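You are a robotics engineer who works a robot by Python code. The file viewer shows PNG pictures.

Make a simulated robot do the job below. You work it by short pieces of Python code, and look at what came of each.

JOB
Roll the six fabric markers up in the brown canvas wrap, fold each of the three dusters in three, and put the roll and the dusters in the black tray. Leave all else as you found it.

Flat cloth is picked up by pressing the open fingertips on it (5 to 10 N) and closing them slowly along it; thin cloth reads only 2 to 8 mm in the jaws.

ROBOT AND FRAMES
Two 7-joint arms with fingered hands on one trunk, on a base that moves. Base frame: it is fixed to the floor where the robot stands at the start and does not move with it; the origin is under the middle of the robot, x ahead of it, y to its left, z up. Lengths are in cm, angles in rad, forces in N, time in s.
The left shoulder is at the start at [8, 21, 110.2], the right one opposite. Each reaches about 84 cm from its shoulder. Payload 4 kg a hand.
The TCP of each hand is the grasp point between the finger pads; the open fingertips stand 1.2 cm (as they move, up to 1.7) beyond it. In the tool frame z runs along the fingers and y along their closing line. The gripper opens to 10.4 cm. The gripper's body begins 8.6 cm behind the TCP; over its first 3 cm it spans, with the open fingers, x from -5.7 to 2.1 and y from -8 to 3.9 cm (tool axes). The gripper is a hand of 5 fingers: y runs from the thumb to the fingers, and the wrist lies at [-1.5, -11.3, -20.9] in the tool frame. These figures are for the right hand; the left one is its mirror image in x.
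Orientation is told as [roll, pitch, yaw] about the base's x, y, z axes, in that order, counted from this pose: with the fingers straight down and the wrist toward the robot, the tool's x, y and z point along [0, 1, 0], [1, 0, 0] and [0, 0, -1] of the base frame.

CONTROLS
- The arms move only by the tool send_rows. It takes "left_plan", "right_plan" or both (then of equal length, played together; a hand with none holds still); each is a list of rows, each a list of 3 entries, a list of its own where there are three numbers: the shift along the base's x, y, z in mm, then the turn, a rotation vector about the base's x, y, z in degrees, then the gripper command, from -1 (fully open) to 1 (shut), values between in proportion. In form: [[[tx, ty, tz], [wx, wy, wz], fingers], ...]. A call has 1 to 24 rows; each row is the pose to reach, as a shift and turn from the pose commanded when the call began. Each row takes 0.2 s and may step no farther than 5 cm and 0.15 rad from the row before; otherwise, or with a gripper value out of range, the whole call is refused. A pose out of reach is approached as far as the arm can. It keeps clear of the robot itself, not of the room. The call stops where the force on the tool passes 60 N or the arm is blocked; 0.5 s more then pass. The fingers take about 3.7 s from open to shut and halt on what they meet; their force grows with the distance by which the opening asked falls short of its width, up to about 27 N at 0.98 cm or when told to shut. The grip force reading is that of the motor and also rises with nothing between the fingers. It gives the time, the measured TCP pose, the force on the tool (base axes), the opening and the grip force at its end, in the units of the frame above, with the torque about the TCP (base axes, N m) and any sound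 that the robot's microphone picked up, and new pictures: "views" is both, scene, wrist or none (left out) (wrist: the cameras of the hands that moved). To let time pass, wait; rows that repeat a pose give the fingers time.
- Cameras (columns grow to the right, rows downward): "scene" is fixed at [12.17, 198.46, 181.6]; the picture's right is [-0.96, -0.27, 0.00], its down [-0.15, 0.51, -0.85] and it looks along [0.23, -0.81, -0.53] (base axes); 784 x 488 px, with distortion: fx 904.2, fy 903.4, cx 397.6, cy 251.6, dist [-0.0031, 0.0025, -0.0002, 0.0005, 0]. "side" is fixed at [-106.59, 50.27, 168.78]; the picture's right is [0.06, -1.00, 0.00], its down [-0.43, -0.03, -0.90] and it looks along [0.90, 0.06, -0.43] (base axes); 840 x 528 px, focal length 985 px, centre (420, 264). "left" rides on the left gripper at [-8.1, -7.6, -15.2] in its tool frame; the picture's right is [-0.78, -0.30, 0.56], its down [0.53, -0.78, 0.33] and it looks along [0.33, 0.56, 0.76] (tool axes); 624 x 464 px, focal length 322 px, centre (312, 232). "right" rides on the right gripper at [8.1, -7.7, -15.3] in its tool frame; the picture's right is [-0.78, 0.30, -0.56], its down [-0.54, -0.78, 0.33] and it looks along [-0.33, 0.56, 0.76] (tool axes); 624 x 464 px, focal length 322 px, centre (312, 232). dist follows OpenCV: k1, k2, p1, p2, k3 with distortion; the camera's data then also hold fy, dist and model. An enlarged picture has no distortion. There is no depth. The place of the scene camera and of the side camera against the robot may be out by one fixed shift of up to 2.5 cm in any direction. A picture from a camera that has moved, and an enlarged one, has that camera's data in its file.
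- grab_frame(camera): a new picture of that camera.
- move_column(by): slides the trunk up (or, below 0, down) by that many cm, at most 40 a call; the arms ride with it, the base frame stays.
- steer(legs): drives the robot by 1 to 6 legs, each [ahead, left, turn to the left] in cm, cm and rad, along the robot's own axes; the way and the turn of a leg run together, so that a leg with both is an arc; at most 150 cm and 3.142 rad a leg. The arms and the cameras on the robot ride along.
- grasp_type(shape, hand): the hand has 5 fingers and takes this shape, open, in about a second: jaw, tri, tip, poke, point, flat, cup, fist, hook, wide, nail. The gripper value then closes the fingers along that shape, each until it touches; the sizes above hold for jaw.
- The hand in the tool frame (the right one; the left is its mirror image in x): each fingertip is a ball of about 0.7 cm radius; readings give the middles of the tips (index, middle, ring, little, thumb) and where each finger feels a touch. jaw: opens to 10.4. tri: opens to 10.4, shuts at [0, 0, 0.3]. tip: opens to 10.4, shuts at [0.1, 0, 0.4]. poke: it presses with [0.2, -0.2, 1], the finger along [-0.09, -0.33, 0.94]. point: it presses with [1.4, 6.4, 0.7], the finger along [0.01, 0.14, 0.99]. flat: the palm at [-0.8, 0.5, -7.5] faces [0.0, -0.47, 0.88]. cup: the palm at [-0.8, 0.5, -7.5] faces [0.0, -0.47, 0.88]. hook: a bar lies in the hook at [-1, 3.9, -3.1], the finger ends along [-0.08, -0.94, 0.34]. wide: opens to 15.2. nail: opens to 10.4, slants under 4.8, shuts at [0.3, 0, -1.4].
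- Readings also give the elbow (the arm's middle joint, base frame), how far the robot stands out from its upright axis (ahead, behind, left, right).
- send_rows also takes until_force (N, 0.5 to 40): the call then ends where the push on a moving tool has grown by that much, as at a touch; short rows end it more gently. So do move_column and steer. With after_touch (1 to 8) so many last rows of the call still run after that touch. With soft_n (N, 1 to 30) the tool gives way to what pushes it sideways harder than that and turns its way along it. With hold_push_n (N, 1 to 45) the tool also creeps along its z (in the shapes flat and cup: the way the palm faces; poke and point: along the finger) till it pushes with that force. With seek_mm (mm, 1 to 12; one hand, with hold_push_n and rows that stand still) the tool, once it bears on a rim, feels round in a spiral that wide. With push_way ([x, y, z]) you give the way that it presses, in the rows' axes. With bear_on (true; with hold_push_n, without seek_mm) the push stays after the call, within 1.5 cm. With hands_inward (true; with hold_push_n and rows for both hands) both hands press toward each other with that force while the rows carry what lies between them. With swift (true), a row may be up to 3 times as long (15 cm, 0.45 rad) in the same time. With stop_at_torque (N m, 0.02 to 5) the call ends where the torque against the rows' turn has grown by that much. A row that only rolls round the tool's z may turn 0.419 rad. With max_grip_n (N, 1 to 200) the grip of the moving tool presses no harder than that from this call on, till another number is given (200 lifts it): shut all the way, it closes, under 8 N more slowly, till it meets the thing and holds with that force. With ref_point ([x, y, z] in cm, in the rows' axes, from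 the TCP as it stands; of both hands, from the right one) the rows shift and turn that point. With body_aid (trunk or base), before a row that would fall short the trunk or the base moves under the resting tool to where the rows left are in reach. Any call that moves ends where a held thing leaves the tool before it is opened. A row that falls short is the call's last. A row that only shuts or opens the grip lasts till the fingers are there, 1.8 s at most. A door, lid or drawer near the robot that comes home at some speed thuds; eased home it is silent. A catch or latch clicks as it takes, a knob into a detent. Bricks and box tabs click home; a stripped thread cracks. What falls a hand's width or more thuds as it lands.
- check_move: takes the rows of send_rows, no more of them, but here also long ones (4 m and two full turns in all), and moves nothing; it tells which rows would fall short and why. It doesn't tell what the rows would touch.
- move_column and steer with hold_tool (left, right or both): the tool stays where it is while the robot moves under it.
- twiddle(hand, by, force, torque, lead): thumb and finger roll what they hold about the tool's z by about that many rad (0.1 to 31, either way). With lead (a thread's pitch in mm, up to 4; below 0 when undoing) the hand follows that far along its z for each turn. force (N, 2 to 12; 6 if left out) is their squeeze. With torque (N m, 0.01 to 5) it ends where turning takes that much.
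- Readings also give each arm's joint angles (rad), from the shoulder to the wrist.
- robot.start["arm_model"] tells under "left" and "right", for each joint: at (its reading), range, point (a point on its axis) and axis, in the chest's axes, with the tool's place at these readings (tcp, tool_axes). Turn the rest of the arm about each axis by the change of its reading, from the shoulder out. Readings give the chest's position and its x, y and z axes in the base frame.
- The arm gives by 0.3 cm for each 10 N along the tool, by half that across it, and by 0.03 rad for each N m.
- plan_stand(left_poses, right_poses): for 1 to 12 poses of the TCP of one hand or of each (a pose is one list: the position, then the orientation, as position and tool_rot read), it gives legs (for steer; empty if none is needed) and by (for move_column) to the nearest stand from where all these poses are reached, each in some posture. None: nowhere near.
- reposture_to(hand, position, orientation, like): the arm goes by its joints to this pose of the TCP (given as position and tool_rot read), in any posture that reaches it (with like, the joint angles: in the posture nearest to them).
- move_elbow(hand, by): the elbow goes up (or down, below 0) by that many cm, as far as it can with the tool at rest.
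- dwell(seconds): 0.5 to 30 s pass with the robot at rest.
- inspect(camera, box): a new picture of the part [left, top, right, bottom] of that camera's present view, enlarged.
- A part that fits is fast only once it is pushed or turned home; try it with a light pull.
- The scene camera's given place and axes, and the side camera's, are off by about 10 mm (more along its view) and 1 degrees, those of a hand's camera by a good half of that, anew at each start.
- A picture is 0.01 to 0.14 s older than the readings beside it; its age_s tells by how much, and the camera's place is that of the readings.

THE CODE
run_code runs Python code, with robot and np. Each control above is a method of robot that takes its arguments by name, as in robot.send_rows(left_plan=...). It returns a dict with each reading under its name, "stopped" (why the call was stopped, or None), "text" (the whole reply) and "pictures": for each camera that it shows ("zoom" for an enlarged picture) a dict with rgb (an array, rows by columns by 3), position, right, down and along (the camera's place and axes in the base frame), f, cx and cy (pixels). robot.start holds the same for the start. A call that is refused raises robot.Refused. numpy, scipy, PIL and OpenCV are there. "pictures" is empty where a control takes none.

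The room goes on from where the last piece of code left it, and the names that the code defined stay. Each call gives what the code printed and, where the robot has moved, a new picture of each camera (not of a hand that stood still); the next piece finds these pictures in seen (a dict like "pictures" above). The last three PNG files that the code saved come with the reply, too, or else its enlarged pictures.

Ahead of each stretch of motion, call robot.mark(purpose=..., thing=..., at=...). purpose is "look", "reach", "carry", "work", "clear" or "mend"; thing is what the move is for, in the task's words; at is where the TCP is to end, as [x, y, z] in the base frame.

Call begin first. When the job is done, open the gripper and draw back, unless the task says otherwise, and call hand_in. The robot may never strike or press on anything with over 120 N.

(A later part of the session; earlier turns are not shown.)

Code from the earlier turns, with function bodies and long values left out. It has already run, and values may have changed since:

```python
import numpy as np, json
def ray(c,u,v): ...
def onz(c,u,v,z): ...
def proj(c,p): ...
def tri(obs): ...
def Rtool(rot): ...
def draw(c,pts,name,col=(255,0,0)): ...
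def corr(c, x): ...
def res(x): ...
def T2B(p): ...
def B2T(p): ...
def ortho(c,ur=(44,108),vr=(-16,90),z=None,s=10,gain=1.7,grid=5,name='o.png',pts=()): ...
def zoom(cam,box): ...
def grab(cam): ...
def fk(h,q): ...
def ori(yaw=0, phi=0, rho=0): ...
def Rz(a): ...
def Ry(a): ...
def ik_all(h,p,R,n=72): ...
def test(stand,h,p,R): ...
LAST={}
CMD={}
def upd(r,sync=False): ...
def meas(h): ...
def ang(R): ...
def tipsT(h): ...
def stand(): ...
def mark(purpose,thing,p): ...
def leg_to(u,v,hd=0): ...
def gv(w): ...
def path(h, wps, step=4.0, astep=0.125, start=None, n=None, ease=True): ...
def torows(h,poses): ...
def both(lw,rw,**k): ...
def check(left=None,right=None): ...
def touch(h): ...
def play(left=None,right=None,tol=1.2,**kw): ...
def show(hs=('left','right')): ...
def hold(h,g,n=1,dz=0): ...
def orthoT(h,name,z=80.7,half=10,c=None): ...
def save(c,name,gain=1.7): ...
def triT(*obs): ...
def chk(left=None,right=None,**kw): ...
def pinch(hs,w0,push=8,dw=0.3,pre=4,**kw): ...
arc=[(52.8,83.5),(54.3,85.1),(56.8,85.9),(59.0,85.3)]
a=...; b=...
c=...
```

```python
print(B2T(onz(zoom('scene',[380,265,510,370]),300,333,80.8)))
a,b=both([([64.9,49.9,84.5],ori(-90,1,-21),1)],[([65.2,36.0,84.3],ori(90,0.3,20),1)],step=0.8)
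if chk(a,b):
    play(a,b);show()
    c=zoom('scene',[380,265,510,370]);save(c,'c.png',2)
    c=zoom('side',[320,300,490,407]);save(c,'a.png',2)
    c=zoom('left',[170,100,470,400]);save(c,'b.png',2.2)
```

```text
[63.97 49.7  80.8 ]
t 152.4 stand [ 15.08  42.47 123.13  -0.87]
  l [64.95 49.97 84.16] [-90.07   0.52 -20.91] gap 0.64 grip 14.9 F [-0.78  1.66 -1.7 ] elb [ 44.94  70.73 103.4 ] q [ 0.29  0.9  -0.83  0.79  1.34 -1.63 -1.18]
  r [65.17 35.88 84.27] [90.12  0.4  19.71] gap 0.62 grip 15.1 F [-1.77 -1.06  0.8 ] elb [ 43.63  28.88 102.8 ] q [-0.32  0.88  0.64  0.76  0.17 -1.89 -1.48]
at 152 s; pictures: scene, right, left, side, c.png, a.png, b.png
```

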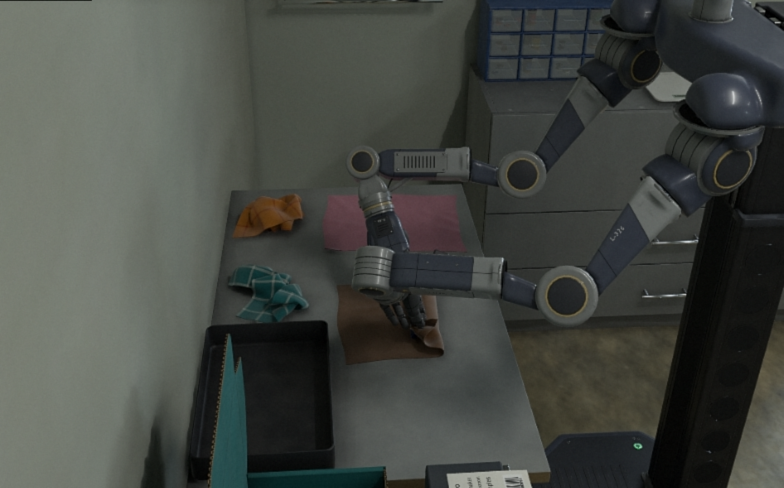

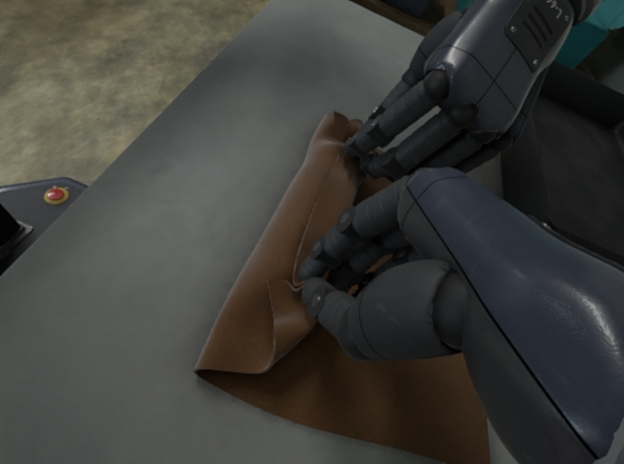

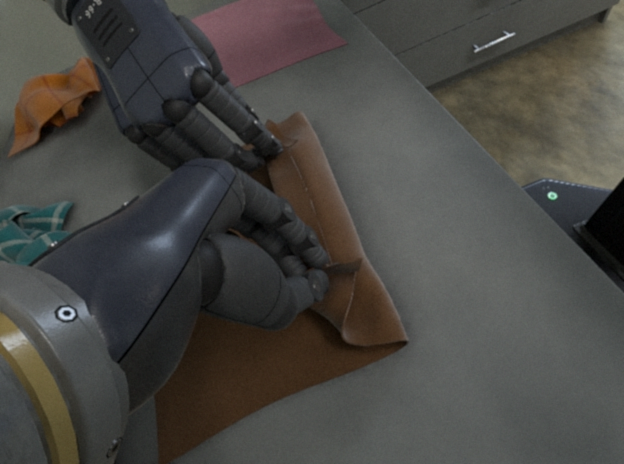

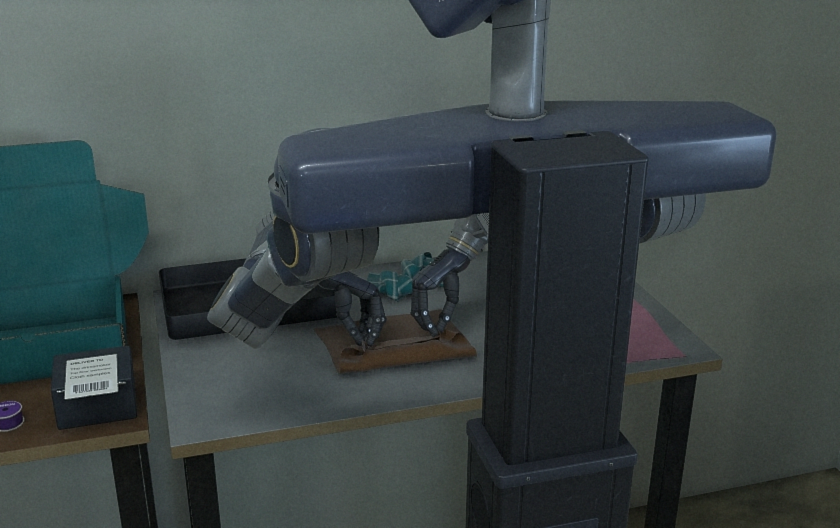

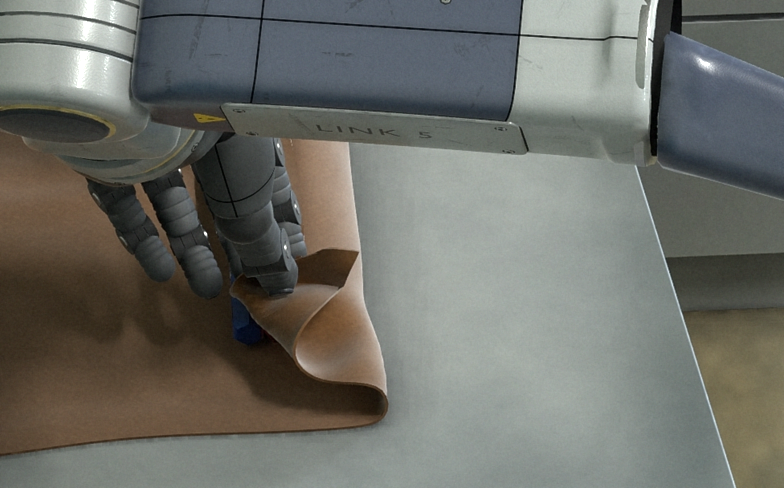

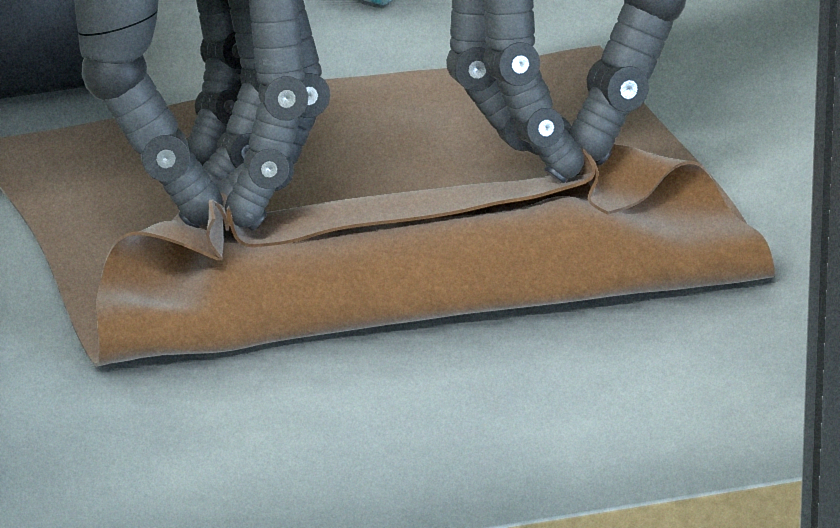

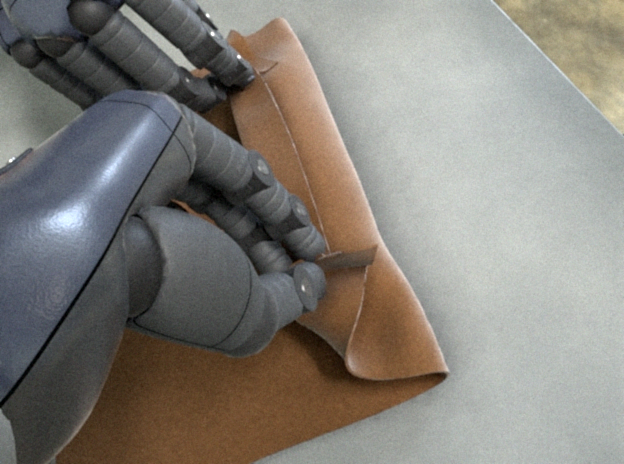

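```python
mark('clear','brown canvas wrap',[70,34,88])
pl,Rl=CMD['left'];pr,Rr_=CMD['right']
a=[(pl+[0.1,0.2,0.1],Rl,gv(1.2)),(pl+[0.3,0.5,0.2],Rl,gv(1.8)),(pl+[0.8,0.8,0.4],Rl,gv(2.3))]
b=[(pr+[0.1,-0.2,0.1],Rr_,gv(1.2)),(pr+[0.3,-0.5,0.2],Rr_,gv(1.8)),(pr+[0.8,-0.8,0.4],Rr_,gv(2.3))]
a+=path('left',[([68,51.3,86],ori(-90,1,-14),gv(2.8)),([70,51.5,88],ori(-90,1,-5),gv(3))],start=a[-1],step=1.5,n=5)
b+=path('right',[([68.3,34.6,86],ori(90,0,13),gv(2.8)),([70,34.3,88],ori(90,0,5),gv(3))],start=b[-1],step=1.5,n=5)
if chk(a,b):
    play(a,b);show()
    c=zoom('scene',[360,265,490,370]);save(c,'c.png',2)
    c=zoom('side',[320,300,490,407]);save(c,'a.png',2)
```

```text
t 155.0 stand [ 15.08  42.47 123.07  -0.87]
  l [70.02 51.57 87.65] [-90.19   0.29  -4.98] gap 2.94 grip 0.2 F [-1.39  1.14 -1.6 ] elb [ 44.93  72.76 104.3 ] q [ 0.37  0.94 -0.84  0.94  1.29 -1.53 -1.24]
  r [69.97 34.2  87.95] [90.12 -0.    4.98] gap 3.01 grip 0.0 F [ 1.03 -0.37 -1.9 ] elb [ 44.04  28.84 103.1 ] q [-0.31  0.9   0.6   0.92  0.18 -1.85 -1.58]
at 155 s; pictures: scene, right, left, side, c.png, a.png
```

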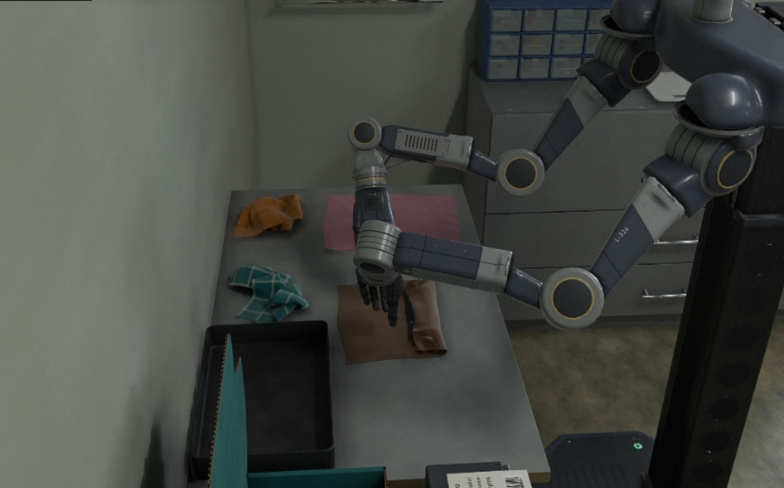

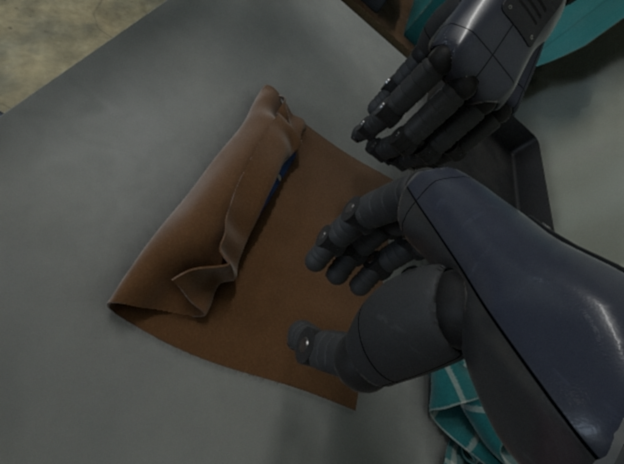

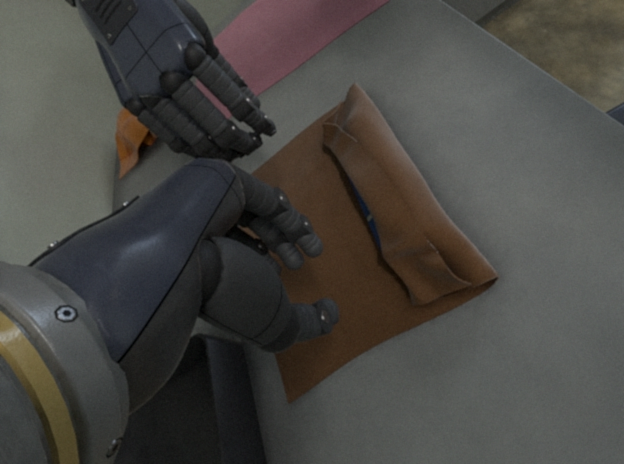

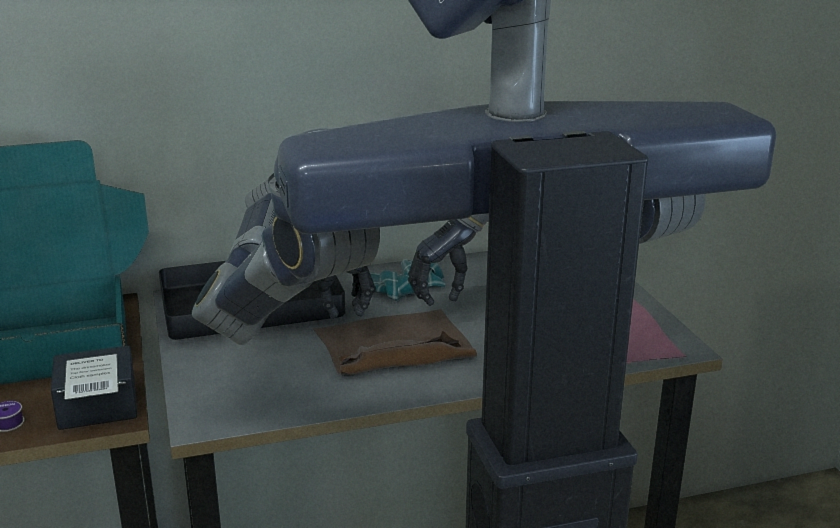

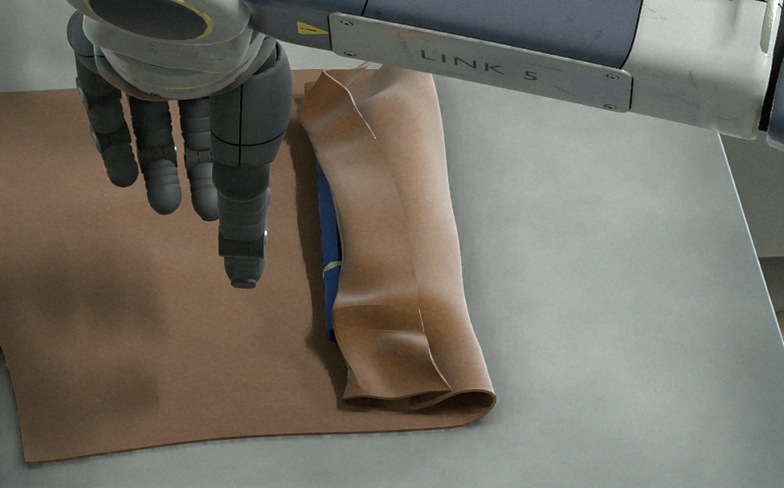

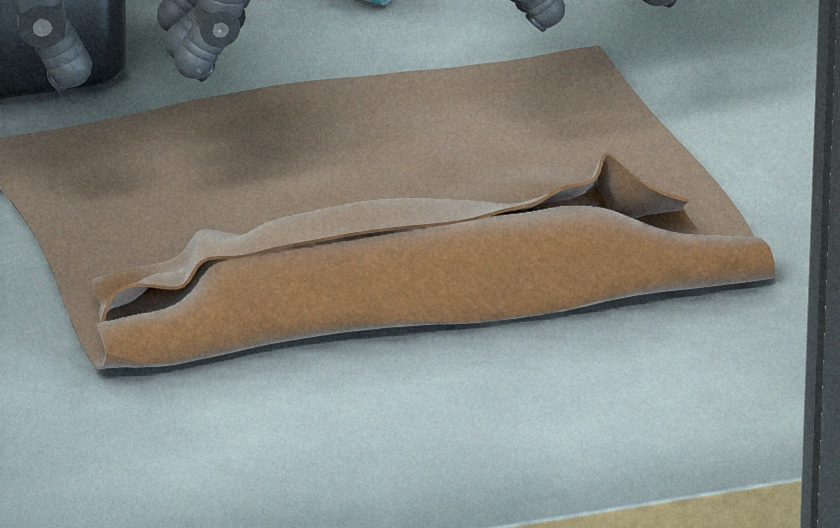

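```python
cR=zoom('right',[90,70,350,350]);cL=zoom('left',[290,70,530,330]);cS=zoom('side',[330,325,490,390]);cC=zoom('scene',[390,275,470,365])
save(cR,'a.png',2.2);save(cL,'b.png',2.2);save(cS,'c.png',2)
```

```text
at 155 s; pictures: a.png, b.png, c.png
```

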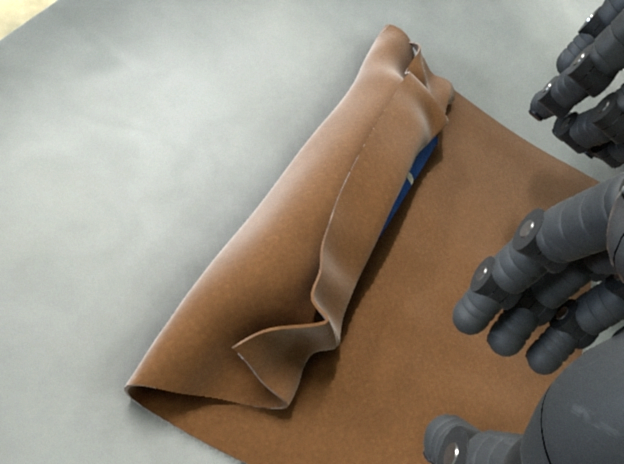

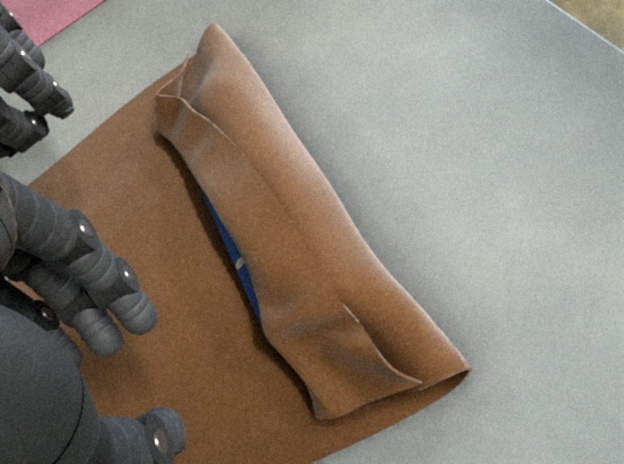

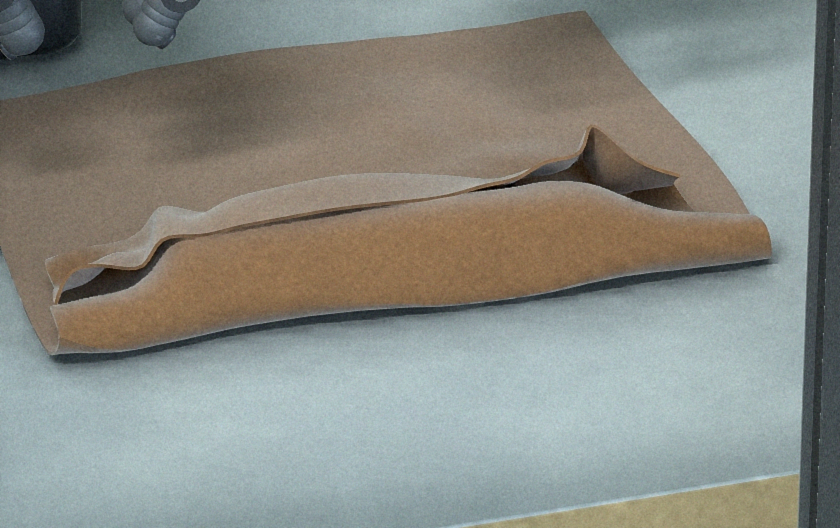

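```python
for n,obs in [('R corner',[(cR,233,348),(cS,681,178),(cL,188,57)]),('R peak',[(cR,327,321),(cS,591,127),(cL,159,96)]),('R low',[(cR,313,298),(cS,577,158),(cL,180,98)]),('R bend end',[(cR,286,407),(cS,640,192)]),
 ('L corner',[(cL,422,382),(cS,58,305)]),('L ridge',[(cL,345,306),(cS,163,240),(cR,408,72)]),('L bend end',[(cL,320,418),(cS,47,260)]),('fold L',[(cL,468,370),(cS,52,340)]),('fold R',[(cR,126,388),(cS,770,240),(cL,215,25)]),('blue band',[(cR,410,178),(cL,240,263)])]:
    print(n,*triT(*obs))
ortho(cR,ur=(56,74),vr=(28,58),z=82.7,s=25,grid=2,name='a.png');ortho(cL,ur=(56,74),vr=(28,58),z=82.7,s=25,grid=2,name='b.png')
c=zoom('scene',[310,260,500,380]);ortho(c,ur=(54,86),vr=(24,60),z=80.1,s=20,grid=2,name='c.png')
```

```text
R corner [62.82 32.96 82.78] [0.12, 0.14, 0.09]
R peak [65.23 35.29 83.73] [0.04, 0.05, 0.05]
R low [64.34 36.03 83.26] [0.09, 0.17, 0.16]
R bend end [65.97 32.94 80.27] [0.32, 0.32]
L corner [62.08 54.31 81.7 ] [0.12, 0.12]
L ridge [62.94 50.63 82.9 ] [0.02, 0.12, 0.13]
L bend end [66.03 53.76 81.12] [0.21, 0.21]
fold L [60.53 54.72 81.4 ] [0.26, 0.26]
fold R [60.49 30.51 81.39] [0.13, 0.21, 0.22]
blue band [65.84 45.53 81.42] [0.04, 0.04]
at 155 s; pictures: a.png, b.png, c.png
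```

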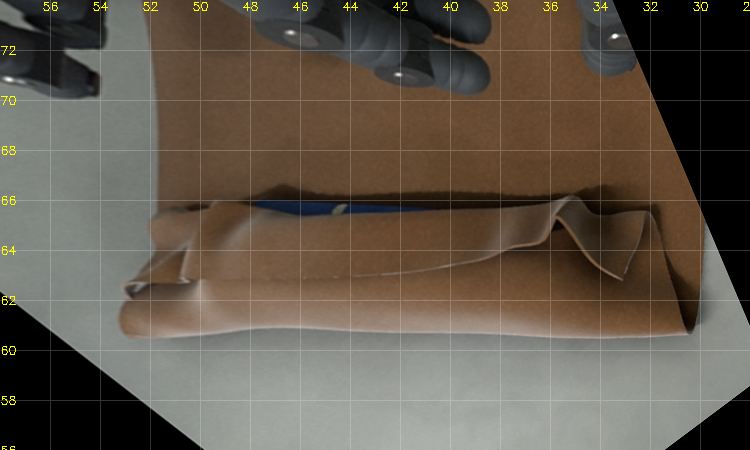

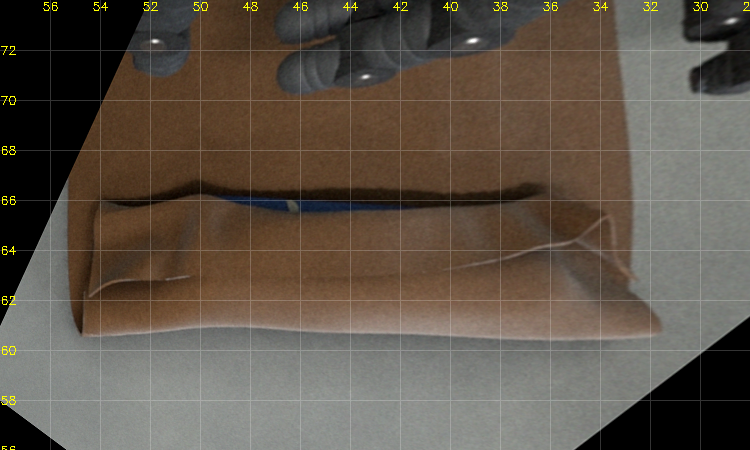

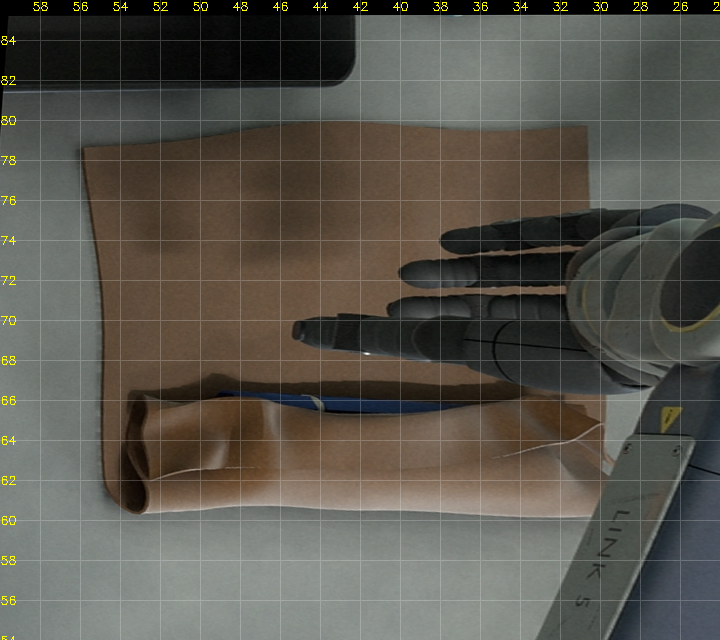

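```python
mark('work','brown canvas wrap',[68.2,33.9,82.2])
a,b=both([([63,52,87],ori(-30,15),0.9),([61.0,51.5,84.5],ori(-12,22),0.93),([61.0,51.5,82.35],)],[([63,33.5,87],ori(30,15),0.9),([61.2,33.9,84.5],ori(12,22),0.93),([61.2,33.9,82.4],)],step=2)
if chk(a,b):
    play(a,b);show();print(tipsT('left'),tipsT('right'))
    c=zoom('scene',[380,265,510,370]);save(c,'c.png',2)
    c=zoom('left',[230,100,530,380]);save(c,'a.png',2.2)
    c=zoom('right',[100,100,400,380]);save(c,'b.png',2.2)
```

```text
t 159.2 stand [ 15.08  42.47 123.11  -0.87]
  l [61.   51.57 82.01] [-12.1   21.2    0.11] gap 0.37 grip 0.1 F [ 0.08  0.82 -0.1 ] elb [13.41 55.87 95.7 ] q [ 0.75 -0.37 -0.76  1.84  0.09 -0.59 -0.41]
  r [61.2  33.83 82.46] [11.91 22.12  0.11] gap 0.48 grip 0.1 F [ 0.11 -0.57  1.9 ] elb [17.71 13.37 94.6 ] q [-1.11 -0.26  0.6   1.82 -0.31 -0.65  0.54]
[[61.89 50.77 81.92]
 [62.21 52.46 82.02]
 [62.43 54.09 82.42]
 [62.59 55.49 83.61]
 [60.11 51.75 81.44]] [[61.97 34.61 82.36]
 [62.36 32.92 82.44]
 [62.63 31.24 82.89]
 [62.8  29.76 84.04]
 [60.52 33.66 81.82]]
at 159 s; pictures: scene, right, left, side, c.png, a.png, b.png
```

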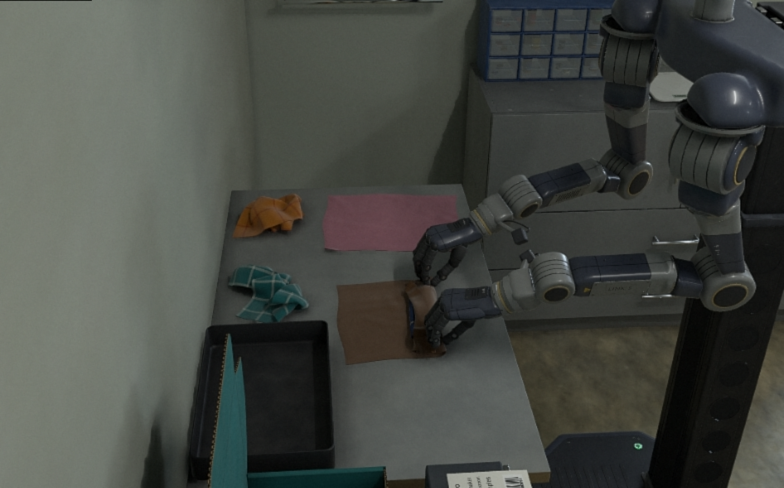

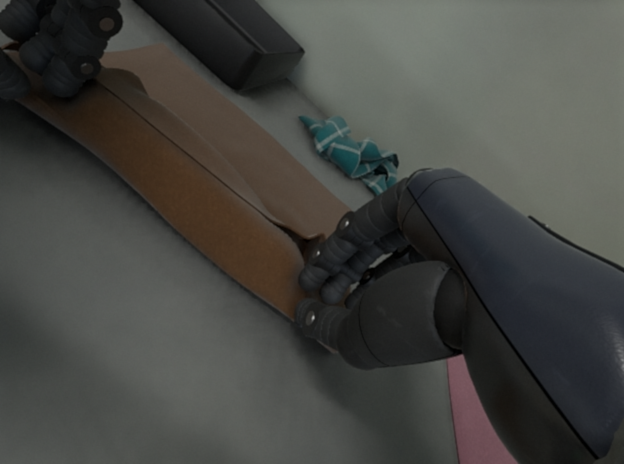

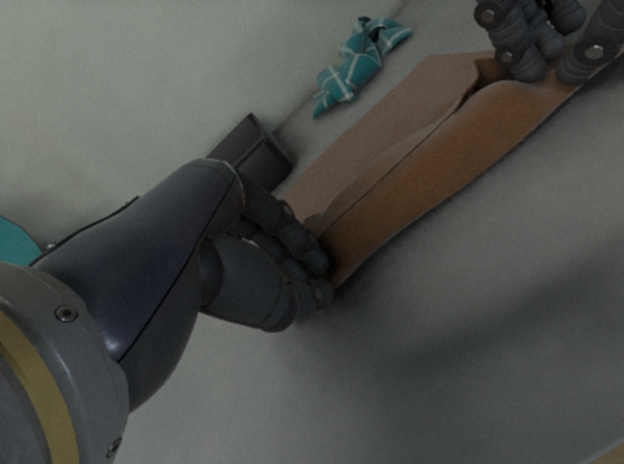

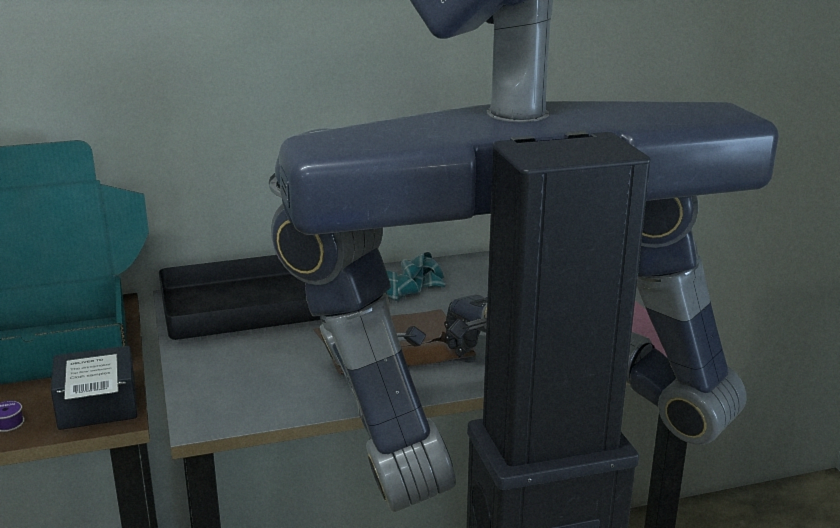

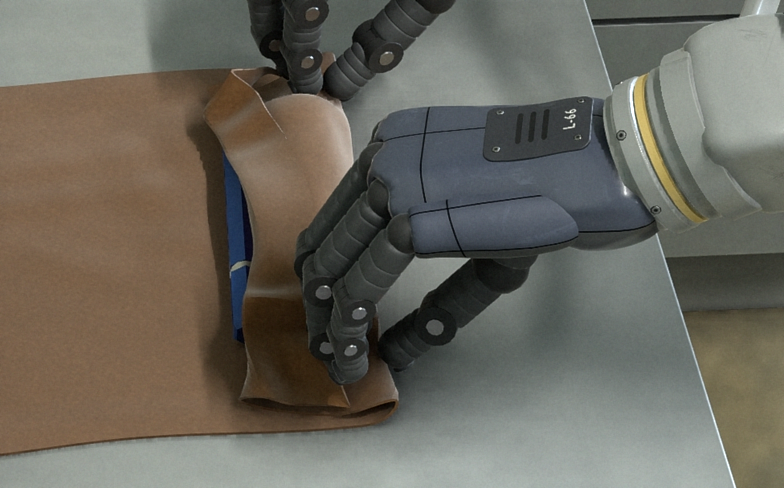

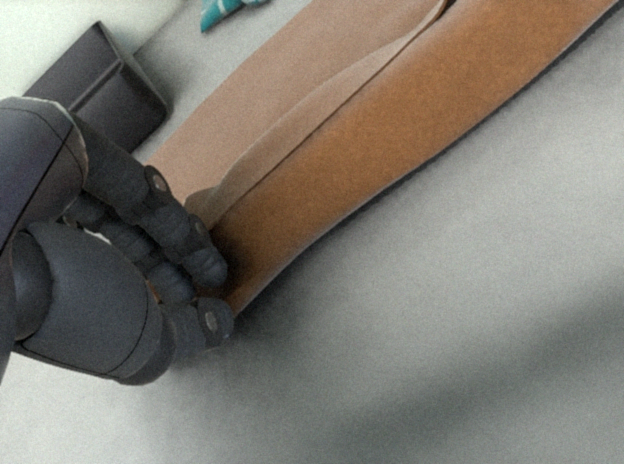

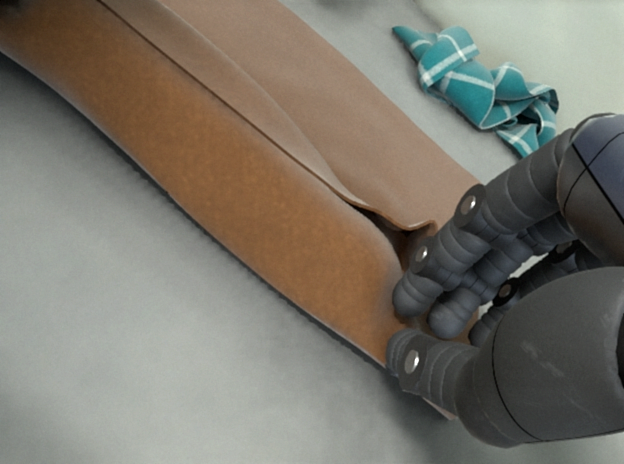

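```python
def sync(*hs):
    for h in hs or ('left','right'):CMD[h]=meas(h)
sync()
a,b=both([([62.5,51.55,82.25],),([66,51.5,82.25],),([68.3,51.2,82.2],)],[([63,33.85,82.4],),([66,33.9,82.3],),([68.3,34.2,82.2],)],step=1.0)
if chk(a,b):
    play(a,b);show()
    c=zoom('scene',[360,265,490,370]);save(c,'c.png',2)
    c=zoom('left',[230,100,560,400]);save(c,'a.png',2.2)
    c=zoom('right',[70,100,400,400]);save(c,'b.png',2.2)
```

```text
t 161.6 stand [ 15.08  42.47 123.11  -0.87]
  l [68.41 51.21 82.24] [-12.1   21.08   0.11] gap 0.37 grip 0.0 F [-0.24  0.51 -0.7 ] elb [22.23 64.38 93.1 ] q [ 0.84  0.03 -1.09  1.64 -0.06 -0.65  0.1 ]
  r [68.28 34.2  82.15] [11.91 22.12  0.11] gap 0.46 grip 0.1 F [-1.85  0.77  1.2 ] elb [21.59 21.75 93.1 ] q [-1.07  0.04  0.81  1.62 -0.09 -0.61  0.07]
at 162 s; pictures: scene, right, left, side, c.png, a.png, b.png
```

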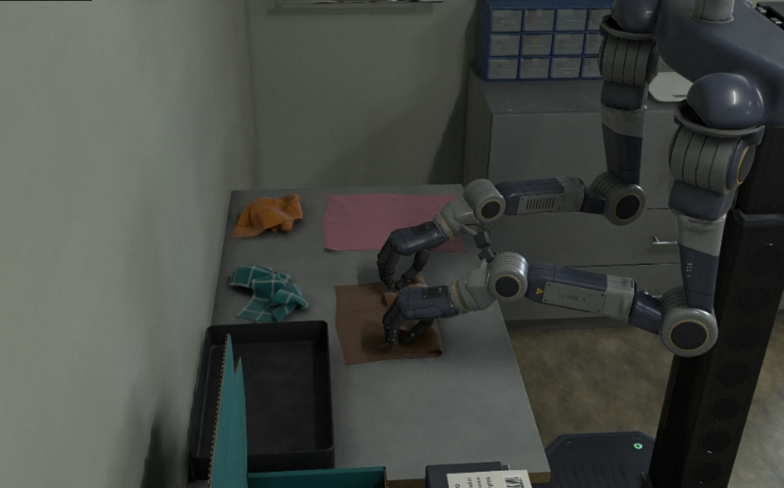

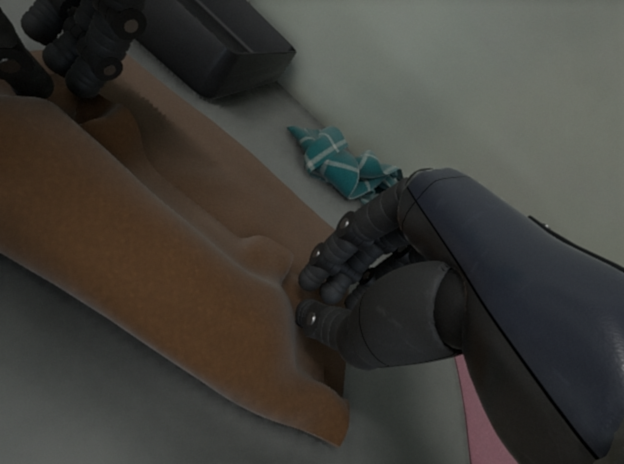

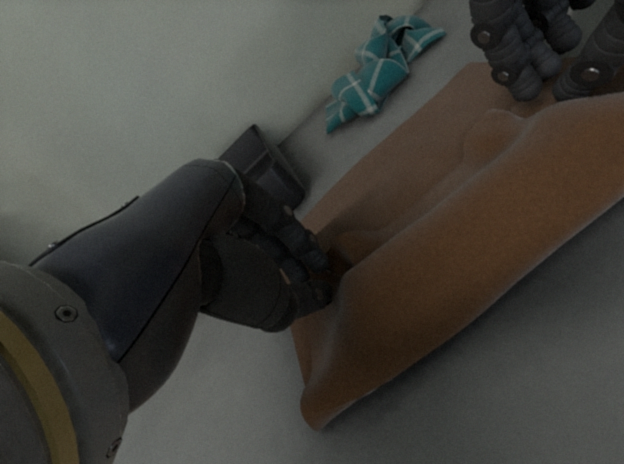

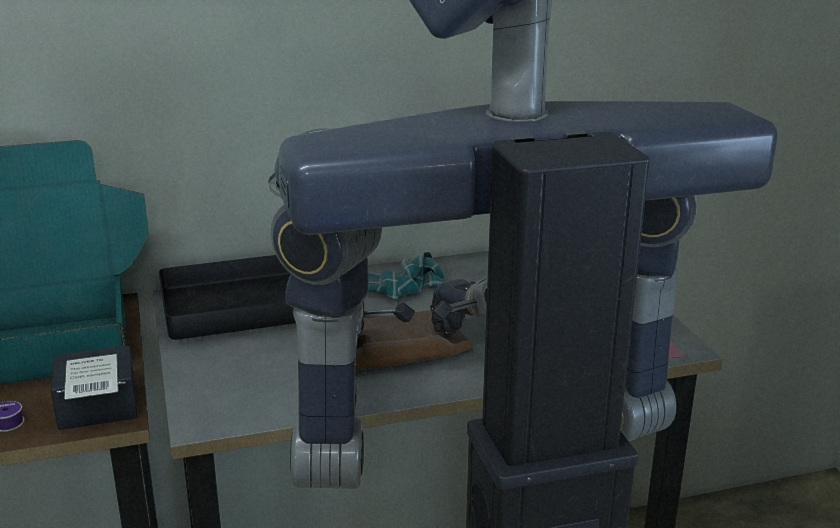

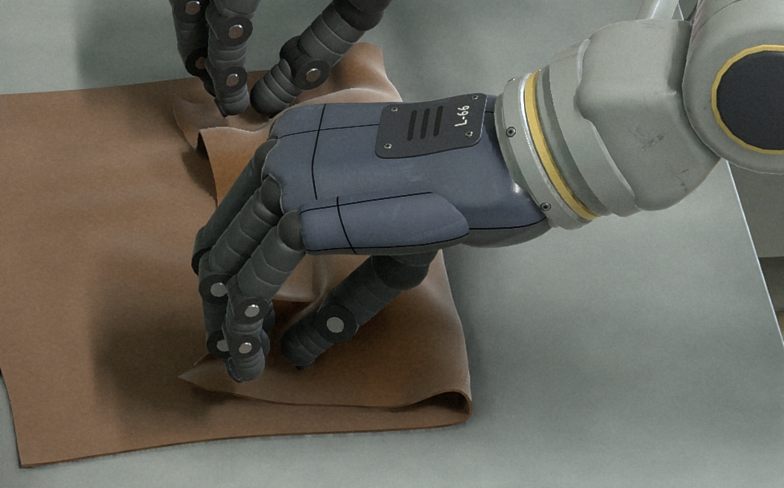

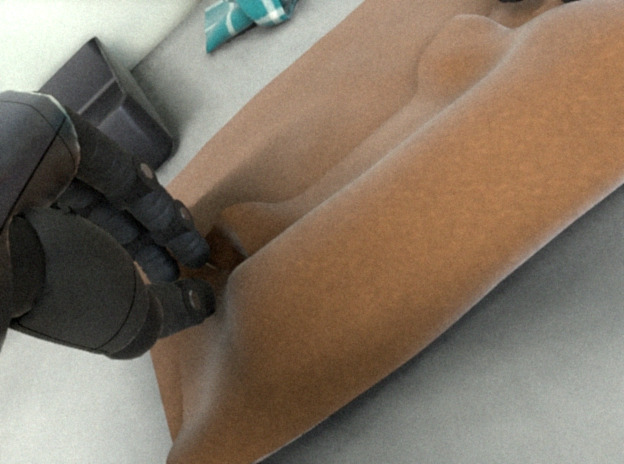

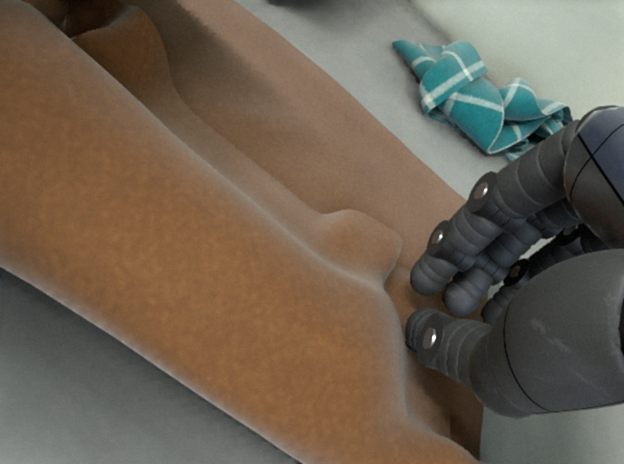

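```python
mark('reach','brown canvas wrap',[76.5,34.5,85])
a,b=both([([68.8,51.2,84],None,gv(0.8)),([72,51.5,86],ori(-10,8),gv(2.5)),([75.5,51.5,85.5],ori(-10,0.7),gv(4))],[([68.7,34.2,84],None,gv(0.8)),([72,34,86],ori(10,8),gv(2.5)),([76,33.8,85.5],ori(10,0.2),gv(4))],step=1.3)
if chk(a,b):
    play(a,b);show()
    c=zoom('scene',[310,260,500,380]);ortho(c,ur=(54,86),vr=(24,60),z=80.15,s=20,grid=2,name='c.png')
    ortho(grab('left'),ur=(58,86),vr=(26,60),z=80.15,s=22,grid=2,name='a.png',pts=tipsT('left'));ortho(grab('right'),ur=(58,86),vr=(26,60),z=80.15,s=22,grid=2,name='b.png',pts=tipsT('right'))
```

```text
t 164.5 stand [ 15.08  42.47 123.2   -0.87]
  l [75.55 51.55 85.5 ] [-9.86  0.97 -0.11] gap 3.93 grip 0.1 F [-0.05  1.61 -1.3 ] elb [39.87 71.71 99.5 ] q [ 0.4   0.7  -0.98  1.34  0.31 -1.13  0.43]
  r [75.98 33.82 85.39] [10.19 -0.    0.  ] gap 3.98 grip 0.1 F [-1.61  1.43  1.2 ] elb [35.81 33.73 99.1 ] q [-0.7   0.69  0.81  1.26 -0.31 -1.13 -0.29]
at 165 s; pictures: scene, right, left, side, c.png, a.png, b.png
```

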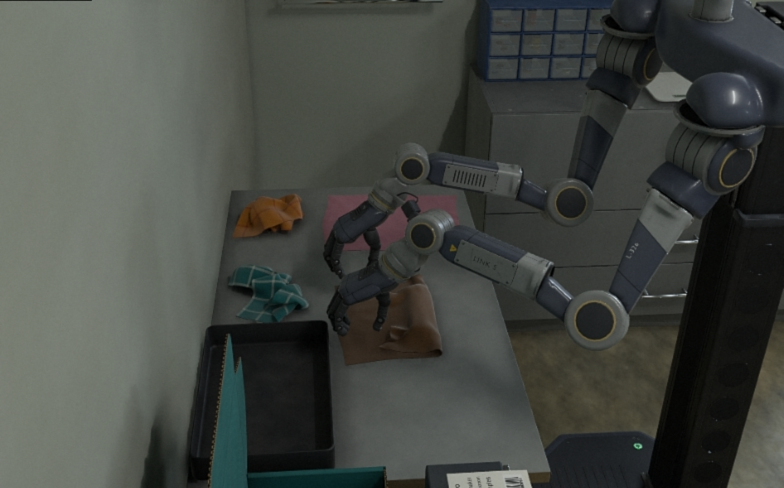

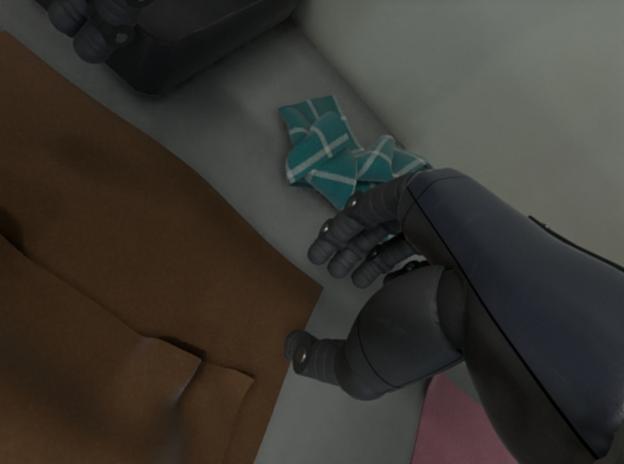

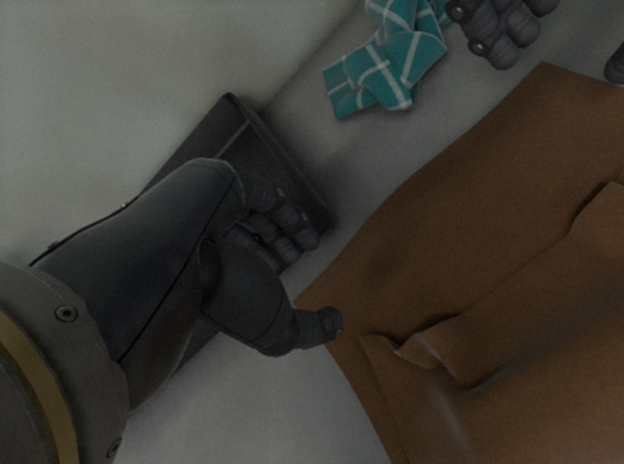

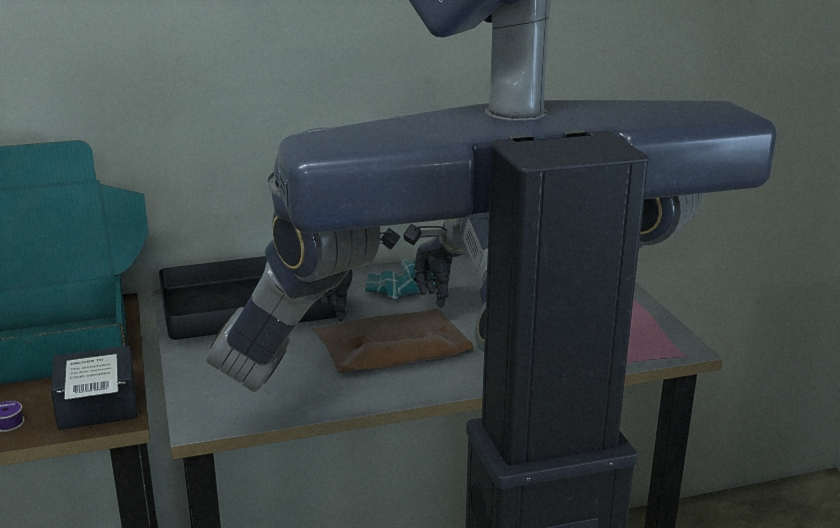

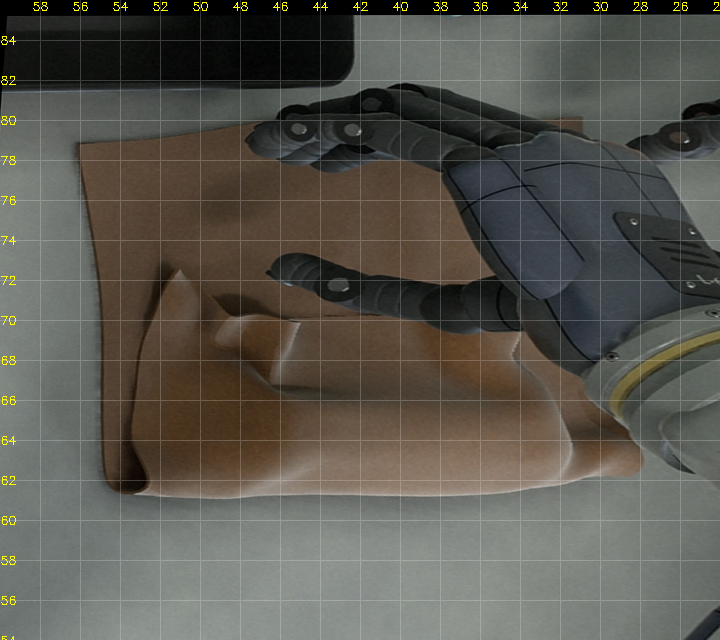

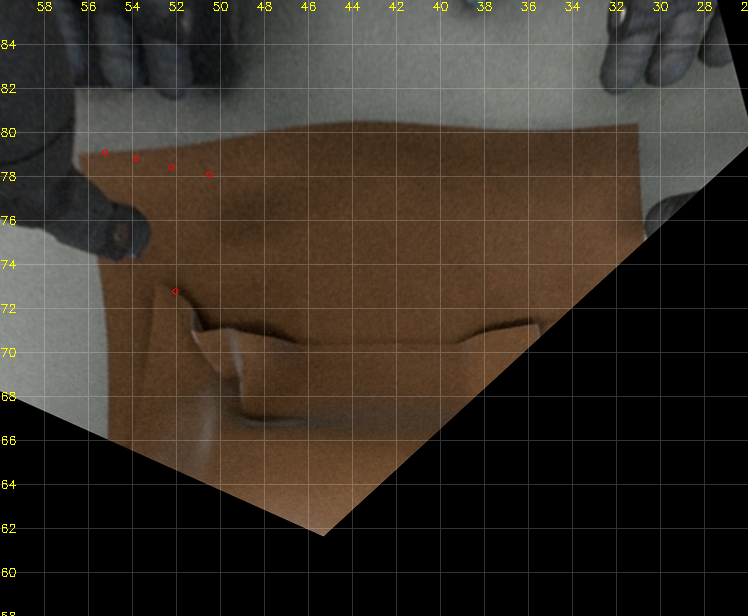

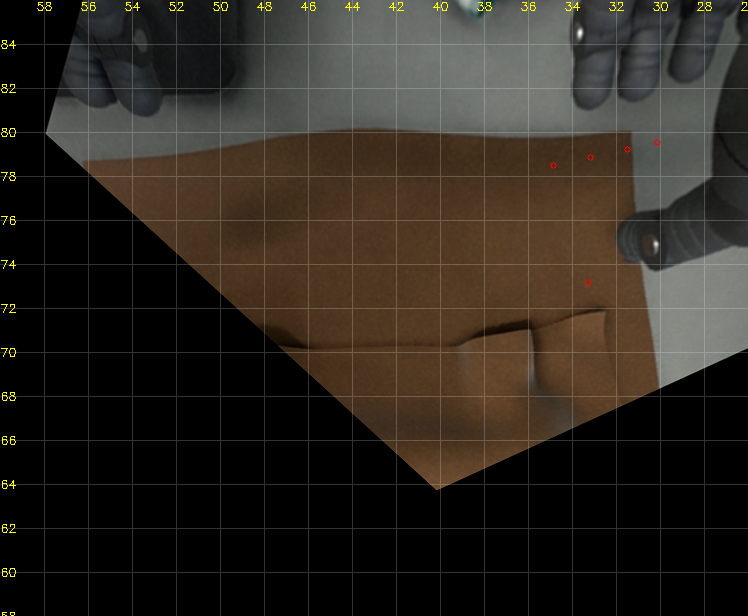

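```python
sync()
mark('work','brown canvas wrap',[60.4,33.5,82.1])
a,b=both([([66,52,85.3],),([63.8,52.0,83.5],),([63.6,52.0,82.1],),([60.4,52.0,82.1],)],[([66,33.5,85.3],),([63.8,33.5,83.5],),([63.6,33.5,82.1],),([60.4,33.5,82.1],)],step=1.5)
if chk(a,b):
    play(a,b);show()
    c=zoom('scene',[360,265,490,370]);save(c,'c.png',2)
    c=zoom('side',[320,300,490,407]);save(c,'a.png',2)
```

```text
t 168.2 stand [ 15.08  42.47 123.13  -0.87]
  l [60.35 51.88 82.1 ] [-9.86  0.97 -0.11] gap 3.93 grip 0.0 F [ 1.61  1.22 -0.1 ] elb [21.81 64.1  93.1 ] q [ 0.87  0.01 -1.16  1.83 -0.07 -1.18  0.14]
  r [60.34 33.43 82.16] [10.19 -0.    0.  ] gap 4.0 grip 0.1 F [1.96 0.14 1.7 ] elb [21.89 22.6  93.1 ] q [-1.15  0.07  0.85  1.8  -0.11 -1.2   0.09]
at 168 s; pictures: scene, right, left, side, c.png, a.png
```

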